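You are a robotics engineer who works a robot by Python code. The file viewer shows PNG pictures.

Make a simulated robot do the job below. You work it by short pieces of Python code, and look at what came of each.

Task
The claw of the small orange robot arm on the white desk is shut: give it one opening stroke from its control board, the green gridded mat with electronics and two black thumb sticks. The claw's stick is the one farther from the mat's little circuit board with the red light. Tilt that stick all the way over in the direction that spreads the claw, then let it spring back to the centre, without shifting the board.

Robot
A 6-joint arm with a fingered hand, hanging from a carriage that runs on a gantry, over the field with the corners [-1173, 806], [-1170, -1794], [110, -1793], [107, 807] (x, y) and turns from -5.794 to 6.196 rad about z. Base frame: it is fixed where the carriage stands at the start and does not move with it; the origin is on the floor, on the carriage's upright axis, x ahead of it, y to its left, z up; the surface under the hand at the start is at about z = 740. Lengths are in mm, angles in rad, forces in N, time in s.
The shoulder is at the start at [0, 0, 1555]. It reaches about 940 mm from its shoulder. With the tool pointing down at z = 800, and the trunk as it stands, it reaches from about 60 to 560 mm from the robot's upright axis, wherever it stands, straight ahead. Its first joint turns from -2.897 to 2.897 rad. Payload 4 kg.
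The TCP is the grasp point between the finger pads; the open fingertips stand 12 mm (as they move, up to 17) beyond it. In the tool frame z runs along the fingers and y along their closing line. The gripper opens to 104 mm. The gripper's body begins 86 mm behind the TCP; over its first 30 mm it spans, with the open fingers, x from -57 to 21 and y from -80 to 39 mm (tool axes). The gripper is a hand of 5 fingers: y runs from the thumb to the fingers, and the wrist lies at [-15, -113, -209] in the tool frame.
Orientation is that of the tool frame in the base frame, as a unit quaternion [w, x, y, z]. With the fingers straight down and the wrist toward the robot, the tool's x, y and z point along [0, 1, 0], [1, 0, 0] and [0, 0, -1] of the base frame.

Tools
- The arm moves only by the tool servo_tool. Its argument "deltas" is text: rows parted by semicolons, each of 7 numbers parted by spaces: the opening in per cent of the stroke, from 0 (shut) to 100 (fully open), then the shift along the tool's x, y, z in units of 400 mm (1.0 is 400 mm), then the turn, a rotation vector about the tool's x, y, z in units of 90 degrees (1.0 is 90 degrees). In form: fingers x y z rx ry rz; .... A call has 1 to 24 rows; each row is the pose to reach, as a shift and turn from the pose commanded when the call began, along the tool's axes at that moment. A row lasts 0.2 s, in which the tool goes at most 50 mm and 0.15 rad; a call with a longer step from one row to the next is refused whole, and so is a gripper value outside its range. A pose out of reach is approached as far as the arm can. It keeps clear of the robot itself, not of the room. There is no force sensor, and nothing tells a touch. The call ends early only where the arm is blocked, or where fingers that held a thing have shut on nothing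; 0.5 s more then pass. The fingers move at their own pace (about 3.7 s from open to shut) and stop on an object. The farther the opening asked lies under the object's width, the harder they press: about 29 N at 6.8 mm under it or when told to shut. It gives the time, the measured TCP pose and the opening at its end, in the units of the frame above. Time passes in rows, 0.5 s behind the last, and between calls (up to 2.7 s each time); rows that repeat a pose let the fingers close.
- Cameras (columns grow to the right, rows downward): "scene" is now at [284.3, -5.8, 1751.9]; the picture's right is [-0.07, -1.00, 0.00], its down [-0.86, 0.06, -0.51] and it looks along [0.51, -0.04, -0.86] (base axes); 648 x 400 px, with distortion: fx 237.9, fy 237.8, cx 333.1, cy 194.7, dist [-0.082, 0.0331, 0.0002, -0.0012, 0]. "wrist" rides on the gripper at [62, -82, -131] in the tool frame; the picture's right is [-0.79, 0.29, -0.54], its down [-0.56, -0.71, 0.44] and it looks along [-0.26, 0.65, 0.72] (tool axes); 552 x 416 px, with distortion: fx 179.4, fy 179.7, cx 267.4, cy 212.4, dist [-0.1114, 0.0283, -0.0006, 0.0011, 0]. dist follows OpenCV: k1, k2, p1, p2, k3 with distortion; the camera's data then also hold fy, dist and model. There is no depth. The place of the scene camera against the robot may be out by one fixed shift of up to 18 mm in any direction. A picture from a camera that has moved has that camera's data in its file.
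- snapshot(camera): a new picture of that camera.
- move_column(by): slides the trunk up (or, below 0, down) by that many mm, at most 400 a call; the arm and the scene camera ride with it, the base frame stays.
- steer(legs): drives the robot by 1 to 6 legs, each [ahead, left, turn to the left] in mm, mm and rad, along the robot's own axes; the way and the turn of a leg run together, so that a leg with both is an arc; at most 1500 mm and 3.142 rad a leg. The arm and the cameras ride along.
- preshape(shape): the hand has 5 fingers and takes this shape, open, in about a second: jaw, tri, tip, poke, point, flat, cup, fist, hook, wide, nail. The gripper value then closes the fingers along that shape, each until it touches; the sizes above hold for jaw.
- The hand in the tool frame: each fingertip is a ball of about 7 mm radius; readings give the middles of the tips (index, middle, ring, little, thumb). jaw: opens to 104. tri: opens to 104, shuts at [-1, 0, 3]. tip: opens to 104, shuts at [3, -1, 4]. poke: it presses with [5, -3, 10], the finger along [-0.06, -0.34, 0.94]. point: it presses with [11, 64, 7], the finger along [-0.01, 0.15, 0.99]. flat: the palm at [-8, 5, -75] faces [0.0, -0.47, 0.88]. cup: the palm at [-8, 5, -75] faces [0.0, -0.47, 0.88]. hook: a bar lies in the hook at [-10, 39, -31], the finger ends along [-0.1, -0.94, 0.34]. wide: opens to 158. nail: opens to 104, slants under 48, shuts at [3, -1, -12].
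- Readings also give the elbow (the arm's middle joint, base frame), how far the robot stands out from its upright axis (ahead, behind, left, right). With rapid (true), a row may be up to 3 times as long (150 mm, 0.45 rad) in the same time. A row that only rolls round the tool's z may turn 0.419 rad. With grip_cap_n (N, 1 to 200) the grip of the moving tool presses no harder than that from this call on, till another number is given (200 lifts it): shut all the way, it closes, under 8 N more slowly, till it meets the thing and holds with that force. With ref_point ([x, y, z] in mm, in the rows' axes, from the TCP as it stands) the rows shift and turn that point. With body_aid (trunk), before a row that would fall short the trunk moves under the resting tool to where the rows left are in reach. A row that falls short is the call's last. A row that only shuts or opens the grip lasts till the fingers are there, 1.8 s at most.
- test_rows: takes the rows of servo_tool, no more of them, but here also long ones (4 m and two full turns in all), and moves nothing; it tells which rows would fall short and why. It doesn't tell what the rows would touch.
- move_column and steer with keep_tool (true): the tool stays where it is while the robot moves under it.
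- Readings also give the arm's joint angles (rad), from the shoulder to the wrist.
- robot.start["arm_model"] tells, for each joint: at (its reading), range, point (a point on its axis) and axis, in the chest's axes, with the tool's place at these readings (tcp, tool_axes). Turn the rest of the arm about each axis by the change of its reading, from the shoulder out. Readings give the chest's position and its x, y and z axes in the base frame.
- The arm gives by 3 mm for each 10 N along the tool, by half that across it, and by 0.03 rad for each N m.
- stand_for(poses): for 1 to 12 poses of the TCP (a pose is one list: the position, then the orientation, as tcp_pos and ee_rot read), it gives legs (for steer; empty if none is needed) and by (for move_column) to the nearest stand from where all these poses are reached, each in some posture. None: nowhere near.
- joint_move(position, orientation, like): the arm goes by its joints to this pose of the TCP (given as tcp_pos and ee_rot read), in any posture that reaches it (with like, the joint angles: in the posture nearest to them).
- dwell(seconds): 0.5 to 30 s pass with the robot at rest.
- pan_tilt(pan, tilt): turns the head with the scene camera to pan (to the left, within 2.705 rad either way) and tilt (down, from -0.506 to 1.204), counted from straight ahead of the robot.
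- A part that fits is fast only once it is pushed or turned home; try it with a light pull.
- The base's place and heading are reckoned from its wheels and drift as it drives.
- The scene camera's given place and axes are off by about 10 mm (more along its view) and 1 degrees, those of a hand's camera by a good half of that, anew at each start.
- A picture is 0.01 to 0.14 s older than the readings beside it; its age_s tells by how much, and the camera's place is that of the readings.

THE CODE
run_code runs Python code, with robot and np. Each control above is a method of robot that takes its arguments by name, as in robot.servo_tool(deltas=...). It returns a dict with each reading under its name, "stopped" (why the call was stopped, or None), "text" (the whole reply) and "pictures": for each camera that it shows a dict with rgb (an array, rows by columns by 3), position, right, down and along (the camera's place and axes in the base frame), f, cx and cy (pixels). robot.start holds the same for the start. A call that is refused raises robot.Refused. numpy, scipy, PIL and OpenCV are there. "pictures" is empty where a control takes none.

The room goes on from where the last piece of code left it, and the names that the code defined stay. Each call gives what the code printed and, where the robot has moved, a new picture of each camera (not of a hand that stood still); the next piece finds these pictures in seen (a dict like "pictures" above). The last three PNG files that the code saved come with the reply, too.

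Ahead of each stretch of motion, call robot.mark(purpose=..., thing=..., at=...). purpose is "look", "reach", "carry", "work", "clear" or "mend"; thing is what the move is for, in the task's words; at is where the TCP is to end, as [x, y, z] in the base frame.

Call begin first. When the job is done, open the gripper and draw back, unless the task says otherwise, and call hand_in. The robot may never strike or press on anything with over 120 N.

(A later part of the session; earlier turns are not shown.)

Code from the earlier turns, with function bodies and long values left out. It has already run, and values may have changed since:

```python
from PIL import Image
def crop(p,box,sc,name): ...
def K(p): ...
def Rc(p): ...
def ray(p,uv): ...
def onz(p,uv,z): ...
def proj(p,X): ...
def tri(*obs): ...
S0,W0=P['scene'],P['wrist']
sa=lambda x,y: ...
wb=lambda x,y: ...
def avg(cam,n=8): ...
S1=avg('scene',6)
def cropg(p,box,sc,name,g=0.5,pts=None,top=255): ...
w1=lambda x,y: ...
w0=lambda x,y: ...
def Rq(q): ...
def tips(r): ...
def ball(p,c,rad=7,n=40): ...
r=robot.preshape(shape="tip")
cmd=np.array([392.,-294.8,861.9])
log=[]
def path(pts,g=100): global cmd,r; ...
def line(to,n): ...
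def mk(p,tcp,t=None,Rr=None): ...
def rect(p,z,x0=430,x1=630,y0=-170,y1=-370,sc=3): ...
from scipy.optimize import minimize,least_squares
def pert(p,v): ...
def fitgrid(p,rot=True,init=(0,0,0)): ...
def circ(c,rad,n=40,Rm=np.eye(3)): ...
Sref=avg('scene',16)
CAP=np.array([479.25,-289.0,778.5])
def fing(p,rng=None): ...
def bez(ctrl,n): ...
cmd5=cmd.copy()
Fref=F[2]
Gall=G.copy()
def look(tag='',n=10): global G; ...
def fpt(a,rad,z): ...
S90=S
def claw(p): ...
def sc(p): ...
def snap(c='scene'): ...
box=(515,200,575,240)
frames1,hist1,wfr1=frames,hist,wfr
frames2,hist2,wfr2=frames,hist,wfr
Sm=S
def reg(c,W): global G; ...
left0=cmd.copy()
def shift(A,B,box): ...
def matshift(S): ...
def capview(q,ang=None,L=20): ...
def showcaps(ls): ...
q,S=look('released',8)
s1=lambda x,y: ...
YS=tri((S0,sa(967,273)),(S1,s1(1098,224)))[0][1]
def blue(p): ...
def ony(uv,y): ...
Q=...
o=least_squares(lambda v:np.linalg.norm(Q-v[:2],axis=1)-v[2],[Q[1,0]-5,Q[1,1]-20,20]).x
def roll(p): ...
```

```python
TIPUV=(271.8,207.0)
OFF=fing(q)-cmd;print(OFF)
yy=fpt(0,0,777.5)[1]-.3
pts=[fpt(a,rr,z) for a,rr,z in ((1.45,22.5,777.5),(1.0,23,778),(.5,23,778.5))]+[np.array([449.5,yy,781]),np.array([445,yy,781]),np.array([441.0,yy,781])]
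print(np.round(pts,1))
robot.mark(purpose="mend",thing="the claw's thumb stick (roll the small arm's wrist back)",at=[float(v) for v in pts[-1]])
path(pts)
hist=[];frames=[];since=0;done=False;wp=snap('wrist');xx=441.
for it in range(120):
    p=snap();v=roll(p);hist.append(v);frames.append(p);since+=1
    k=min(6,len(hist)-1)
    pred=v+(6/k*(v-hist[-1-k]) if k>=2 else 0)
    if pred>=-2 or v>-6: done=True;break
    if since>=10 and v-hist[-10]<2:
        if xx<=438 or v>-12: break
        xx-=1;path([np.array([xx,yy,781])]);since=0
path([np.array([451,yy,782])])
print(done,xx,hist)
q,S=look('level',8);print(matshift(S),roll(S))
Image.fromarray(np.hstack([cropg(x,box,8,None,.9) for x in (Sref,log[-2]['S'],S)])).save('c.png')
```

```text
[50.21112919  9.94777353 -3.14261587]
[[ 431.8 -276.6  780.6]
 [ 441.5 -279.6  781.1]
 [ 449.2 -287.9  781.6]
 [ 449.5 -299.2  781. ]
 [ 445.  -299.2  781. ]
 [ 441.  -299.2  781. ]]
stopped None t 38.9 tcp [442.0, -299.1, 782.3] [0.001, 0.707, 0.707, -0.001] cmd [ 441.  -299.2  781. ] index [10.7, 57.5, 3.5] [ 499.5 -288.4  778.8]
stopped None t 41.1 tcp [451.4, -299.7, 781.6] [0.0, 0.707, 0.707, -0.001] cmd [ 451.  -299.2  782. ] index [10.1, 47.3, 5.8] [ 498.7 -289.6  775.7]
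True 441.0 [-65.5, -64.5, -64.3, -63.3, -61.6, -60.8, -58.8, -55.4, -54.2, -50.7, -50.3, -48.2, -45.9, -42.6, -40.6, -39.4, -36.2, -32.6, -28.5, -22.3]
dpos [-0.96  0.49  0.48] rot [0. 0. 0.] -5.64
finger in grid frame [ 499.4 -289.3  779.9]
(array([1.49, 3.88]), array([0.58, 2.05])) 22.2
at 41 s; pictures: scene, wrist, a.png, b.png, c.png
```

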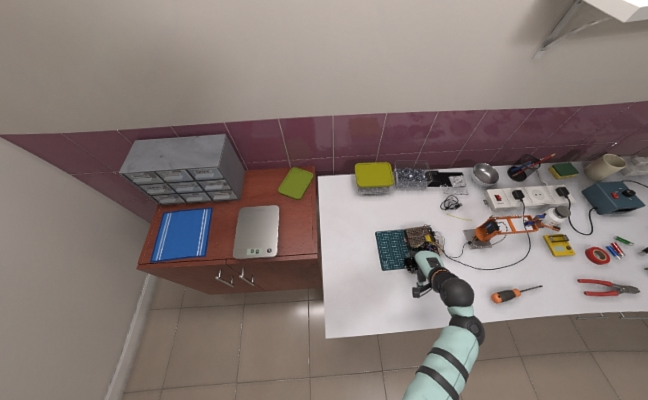

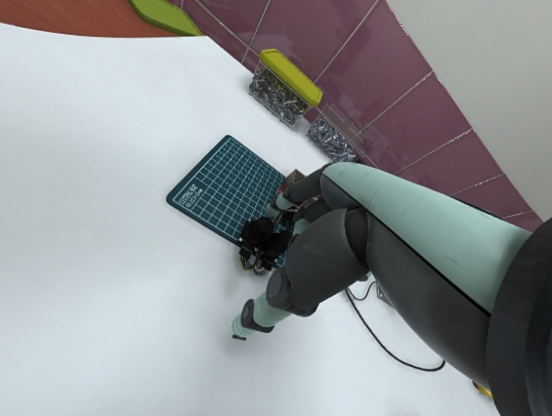

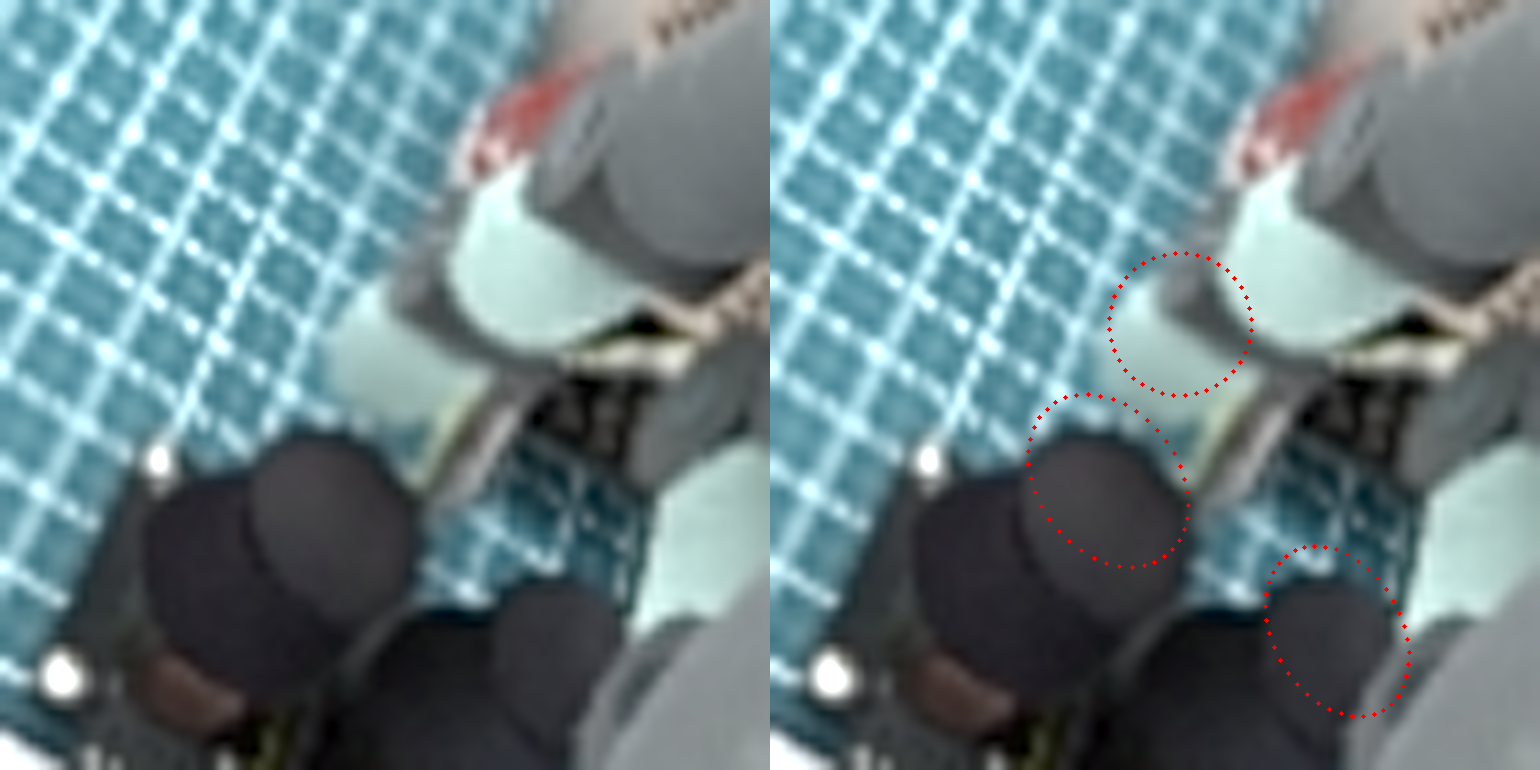

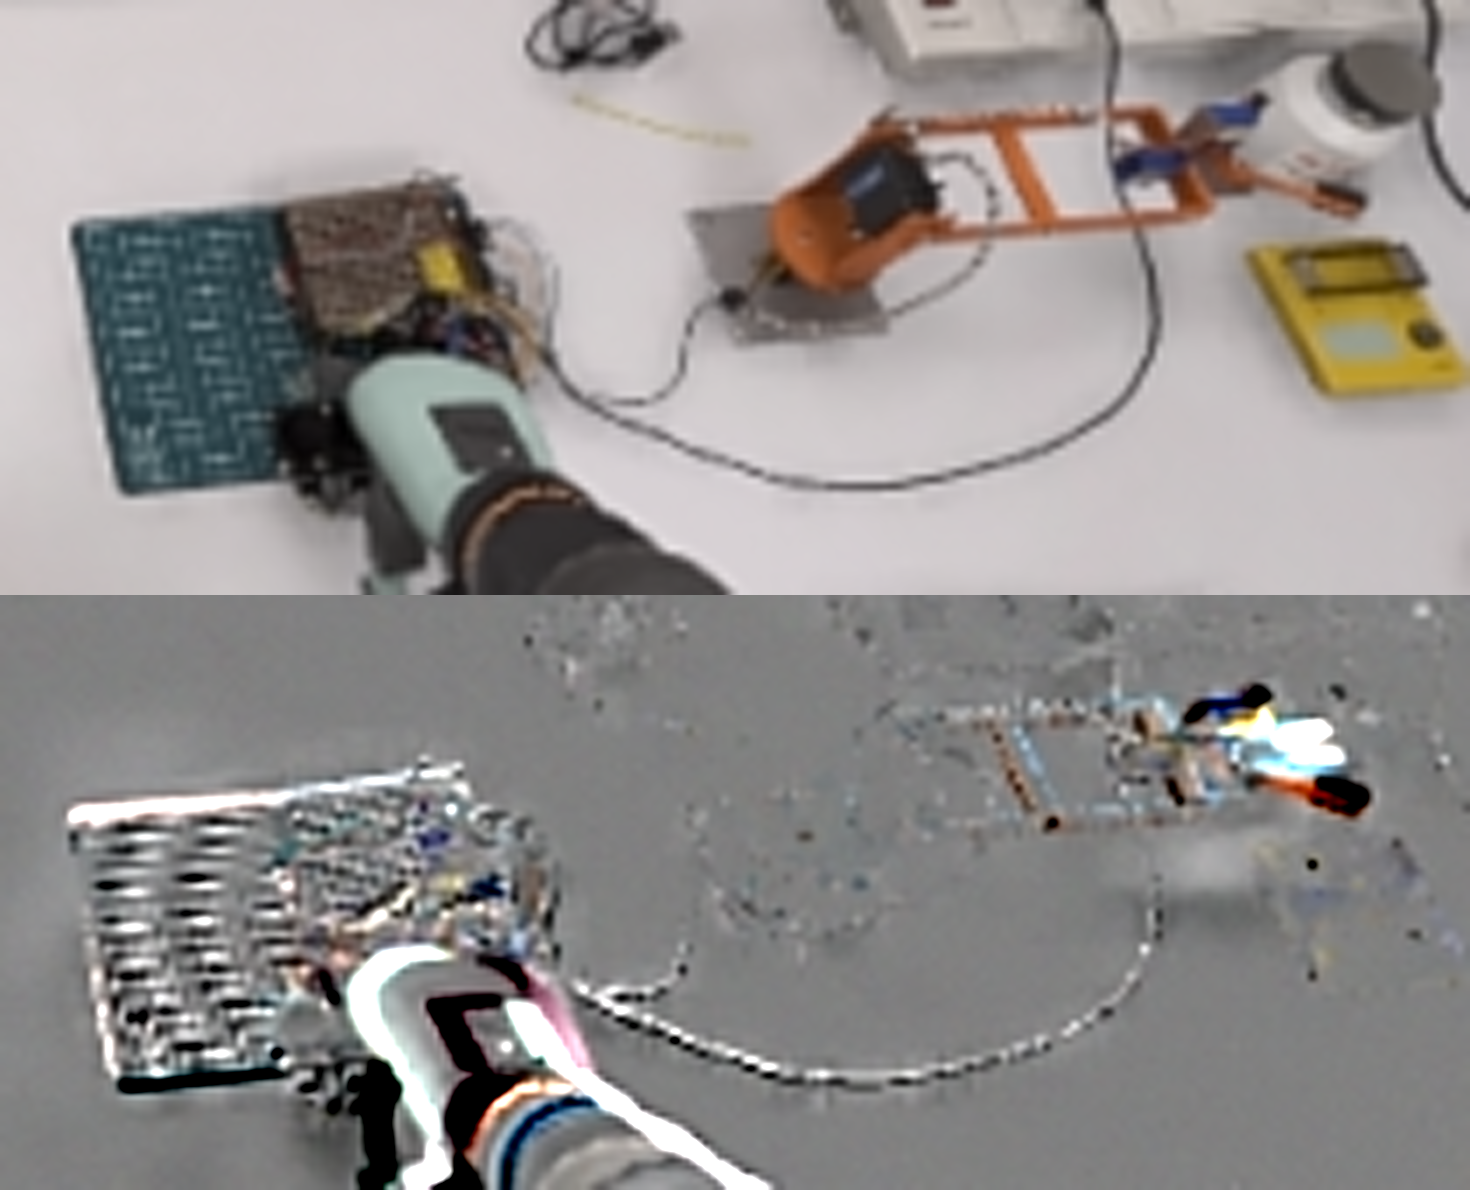

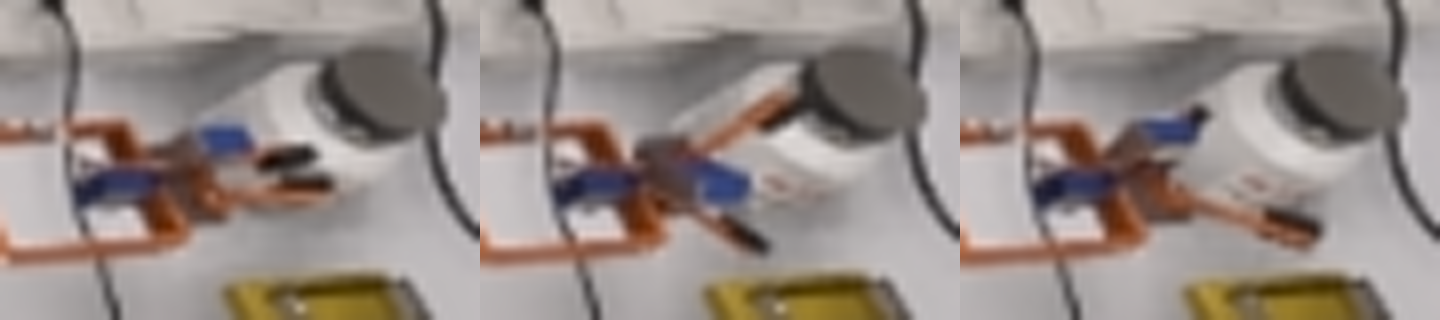

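```python
c8=lambda x,y:(515+x/8-.5,200+y/8-.5)
for n,a,b in [('start',(315,152),(332,183)),('+20 shut',(308,157),(332,182)),('-28 shut',(318,158),(327,189)),('-49',(305,95),(310,255)),('-66',(320,97),(287,250)),('now',(243,110),(358,232))]:
    v=ony(c8(*a),-802)-ony(c8(*b),-802);print(n,v.round(1),np.linalg.norm(v).round(1),np.degrees(np.arctan2(-v[1],v[0])).round(1))
# board: wrist view now against the view from nearly the same pose before any touch
A=log[0]['W'];B=log[-1]['W']
q0=dict(Fref);q0['rgb']=B['rgb'];q0['position']=Fref['position']+cmd-cmd5
uv=proj(q0,Gall);G=Gall[(uv[:,0]<261)|(uv[:,1]<180)]
qb=fitgrid(q0,True,(4,1,0));qa=dict(Fref);qa['rgb']=A['rgb'];qa['position']=Fref['position']+log[0]['cmd']-cmd5;qa=fitgrid(qa,True,(.7,-.7,0))
dcam=cmd-log[0]['cmd']
for n,X in (('centre',[537,-304,745]),('stick',CAP),('NL',[463,-194,745]),('FL',[612,-194,745]),('NR',[463,-415,745])):
    Xc=Rc(qb).T@(np.array(X)-qb['position']);print(n,(Rc(qa)@Xc+qa['position']+dcam-X).round(1))
print(r['text'])
cropg(qb,(235,178,305,248),12,'a.png',.7,np.vstack([proj(qb,circ(CAP,8.7)),proj(qb,circ(CAP+[.5,-27.5,0],8.7))]),110)
```

```text
start [14.5  0.6] 14.6 -2.5
+20 shut [13.7 -3.8] 14.2 15.4
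-28 shut [13.   3.9] 13.6 -16.7
-49 [60.1 37.6] 70.9 -32.0
-66 [50.4 51.9] 72.3 -45.9
now [ 67.5 -18.3] 69.9 15.2
dpos [ 4.48  2.95 -0.06] rot [ 0.07 -0.01 -1.54] -20.44
dpos [ 0.7  -0.55 -0.02] rot [-0.03 -0.03 -0.05] -19.33
centre [-2.8 -1.2  0.1]
stick [-3.  -2.   0.1]
NL [-4.4 -2.3  0. ]
FL [-4.4 -0.1  0. ]
NR [-1.1 -2.3  0.2]
time_s: 41.1
tcp_pos: [451.4, -299.7, 781.6]
ee_rot: [0.0, 0.707, 0.707, -0.001]
grip_width: 99.1
shape: tip
fingertips: [[10.1, 47.3, 5.8], [-10.3, -3.8, -47.2], [-26.2, -7.4, -55.4], [-41.8, -9.9, -62.5], [-0.3, -59.6, 1.9]]
joint angles: [0.873, 0.342, 0.0, 1.182, -0.826, -0.894, -0.059]
elbow: [106.5, -124.5, 1045.6]
joints allow a turn about the tool's z of: [2.094, -0.698]
trunk travel left (down, up): [-335.0, 263.0]
robot x, y, heading: [-1.4, 0.5, -0.004]
stands out: [508.0, 100.0, 100.0, 361.0]
chest position: [-0.0, -0.2, 1385.8]
chest axes: [[1.0, 0.0, -0.0001], [0.0, 1.0, 0.0], [0.0001, 0.0, 1.0]]
head pan, tilt: [-0.07, 1.033]
at 41 s; pictures: a.png
```

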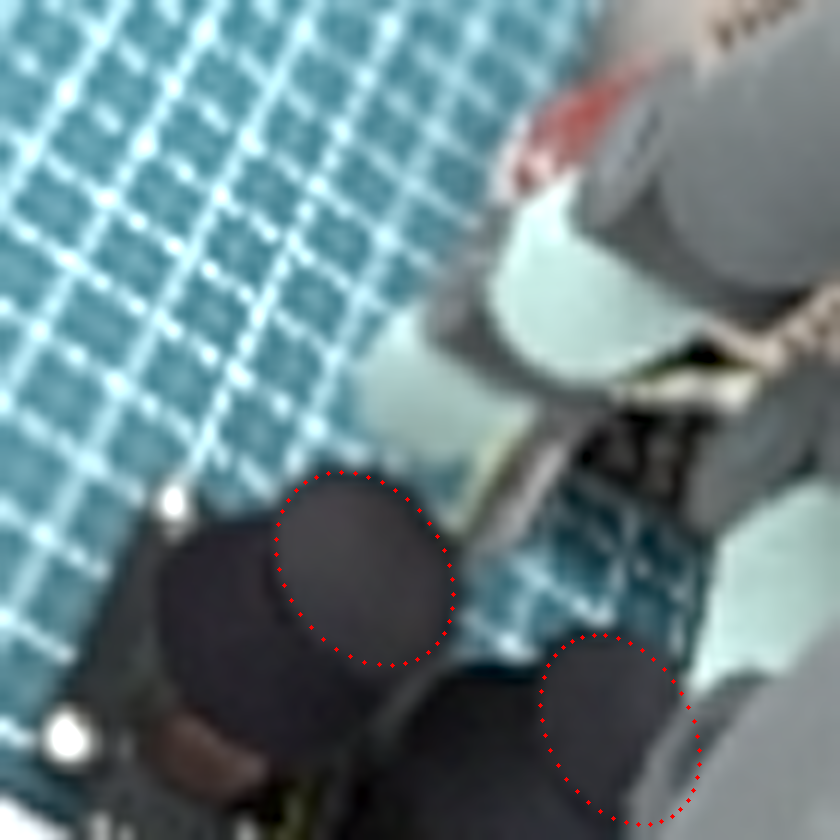

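```python
robot.mark(purpose="clear",thing="the claw's thumb stick",at=[400,-296,890])
path(bez([[454,-299,830],[400,-296,890]],6))
Sf=avg('scene',8);Wf=avg('wrist',8)
q0=dict(Fref);q0['rgb']=Wf['rgb'];q0['position']=Fref['position']+cmd-cmd5
uv=proj(q0,Gall);G=Gall[(uv[:,0]<258)]
qf=fitgrid(pert(q0,np.array([3.5,1,0,0,0,-1.5])),True)
c=proj(qf,CAP)[0].astype(int)
cropg(qf,(c[0]-25,c[1]-25,c[0]+45,c[1]+40),13,'a.png',.7,np.vstack([proj(qf,circ(CAP,8.7,24)),proj(qf,circ(CAP+[.5,-27.5,0],8.7,24))]),120)
Image.fromarray(np.vstack([cropg(x,(365,195,580,285),7,None,.9) for x in (S1,Sf)])).save('b.png')
print(roll(Sf),matshift(Sf),r['grip_width'])
```

```text
stopped None t 42.8 tcp [405.6, -295.0, 882.8] [0.001, 0.708, 0.706, -0.002] cmd [ 400. -296.  890.] index [10.4, 53.8, 4.4] [ 459.4 -284.8  878.3]
dpos [ 5.84 -0.89 -9.47] rot [ 0.14 -0.61  0.03] -11.67
22.4 (array([1.37, 3.43]), array([0.59, 2.06])) 97.3
at 44 s; pictures: scene, wrist, a.png, b.png
```

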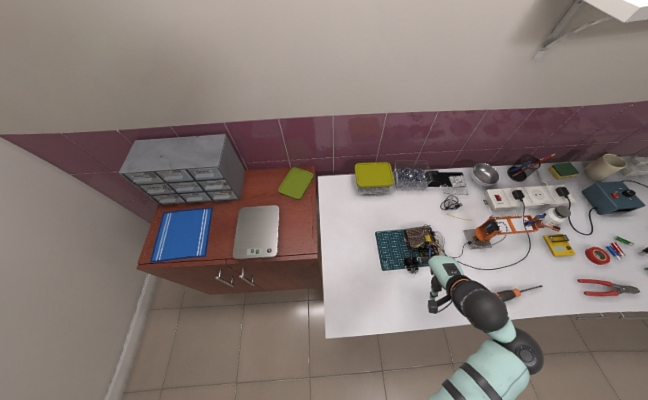

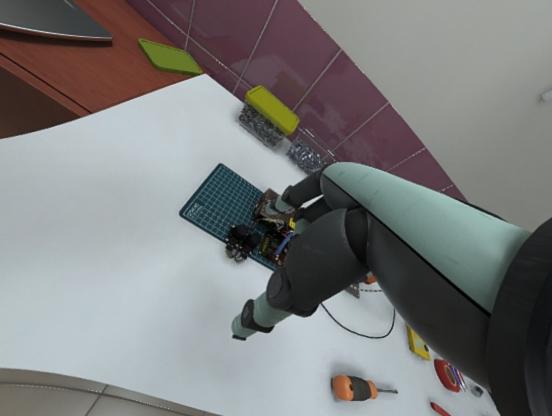

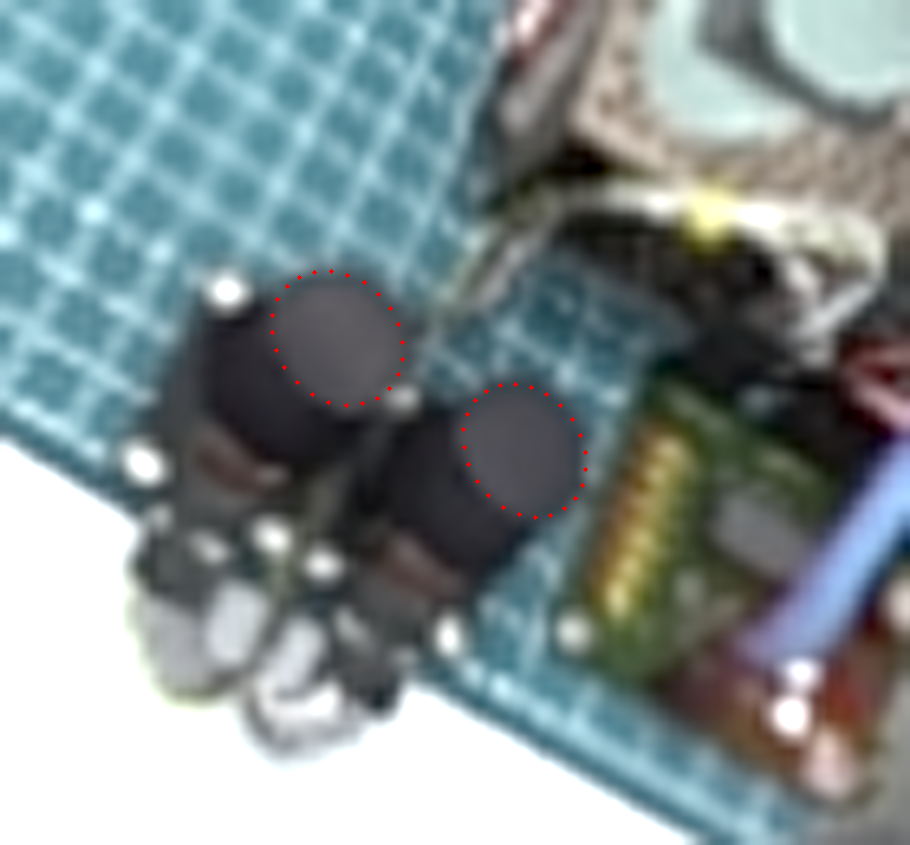

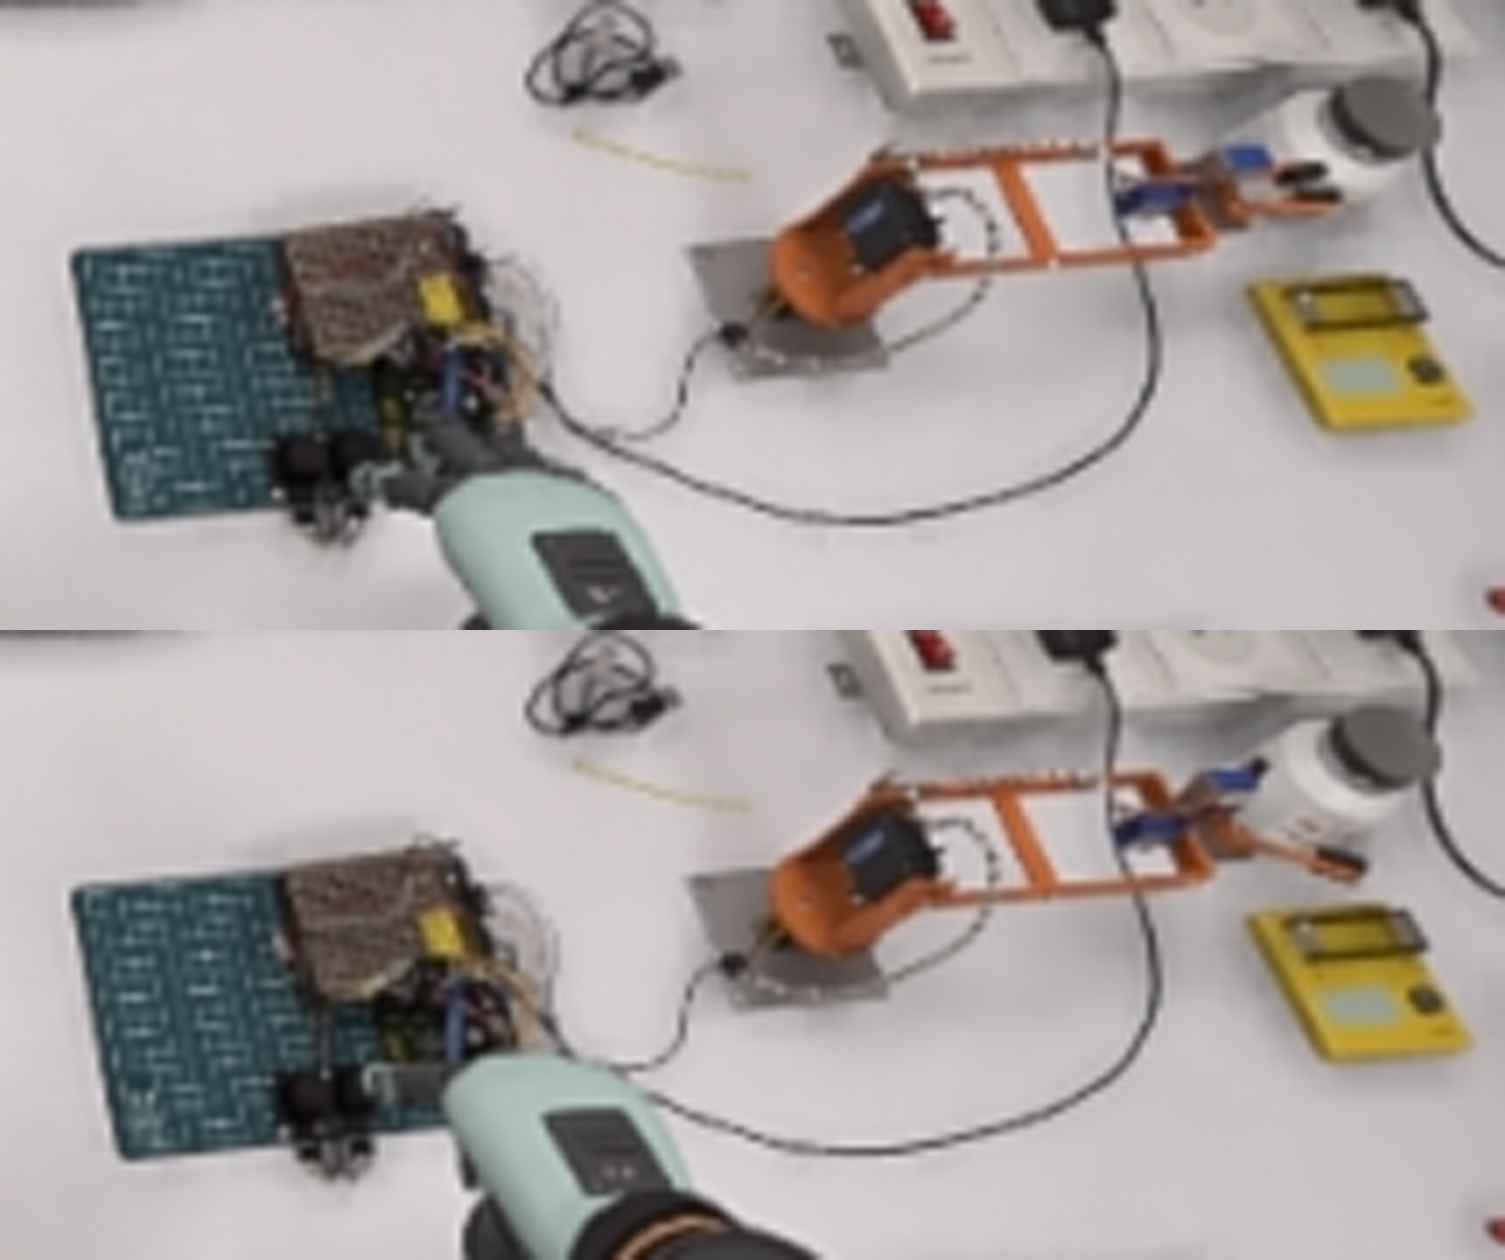

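Request:
hand_in()

```text
Handed in.
```

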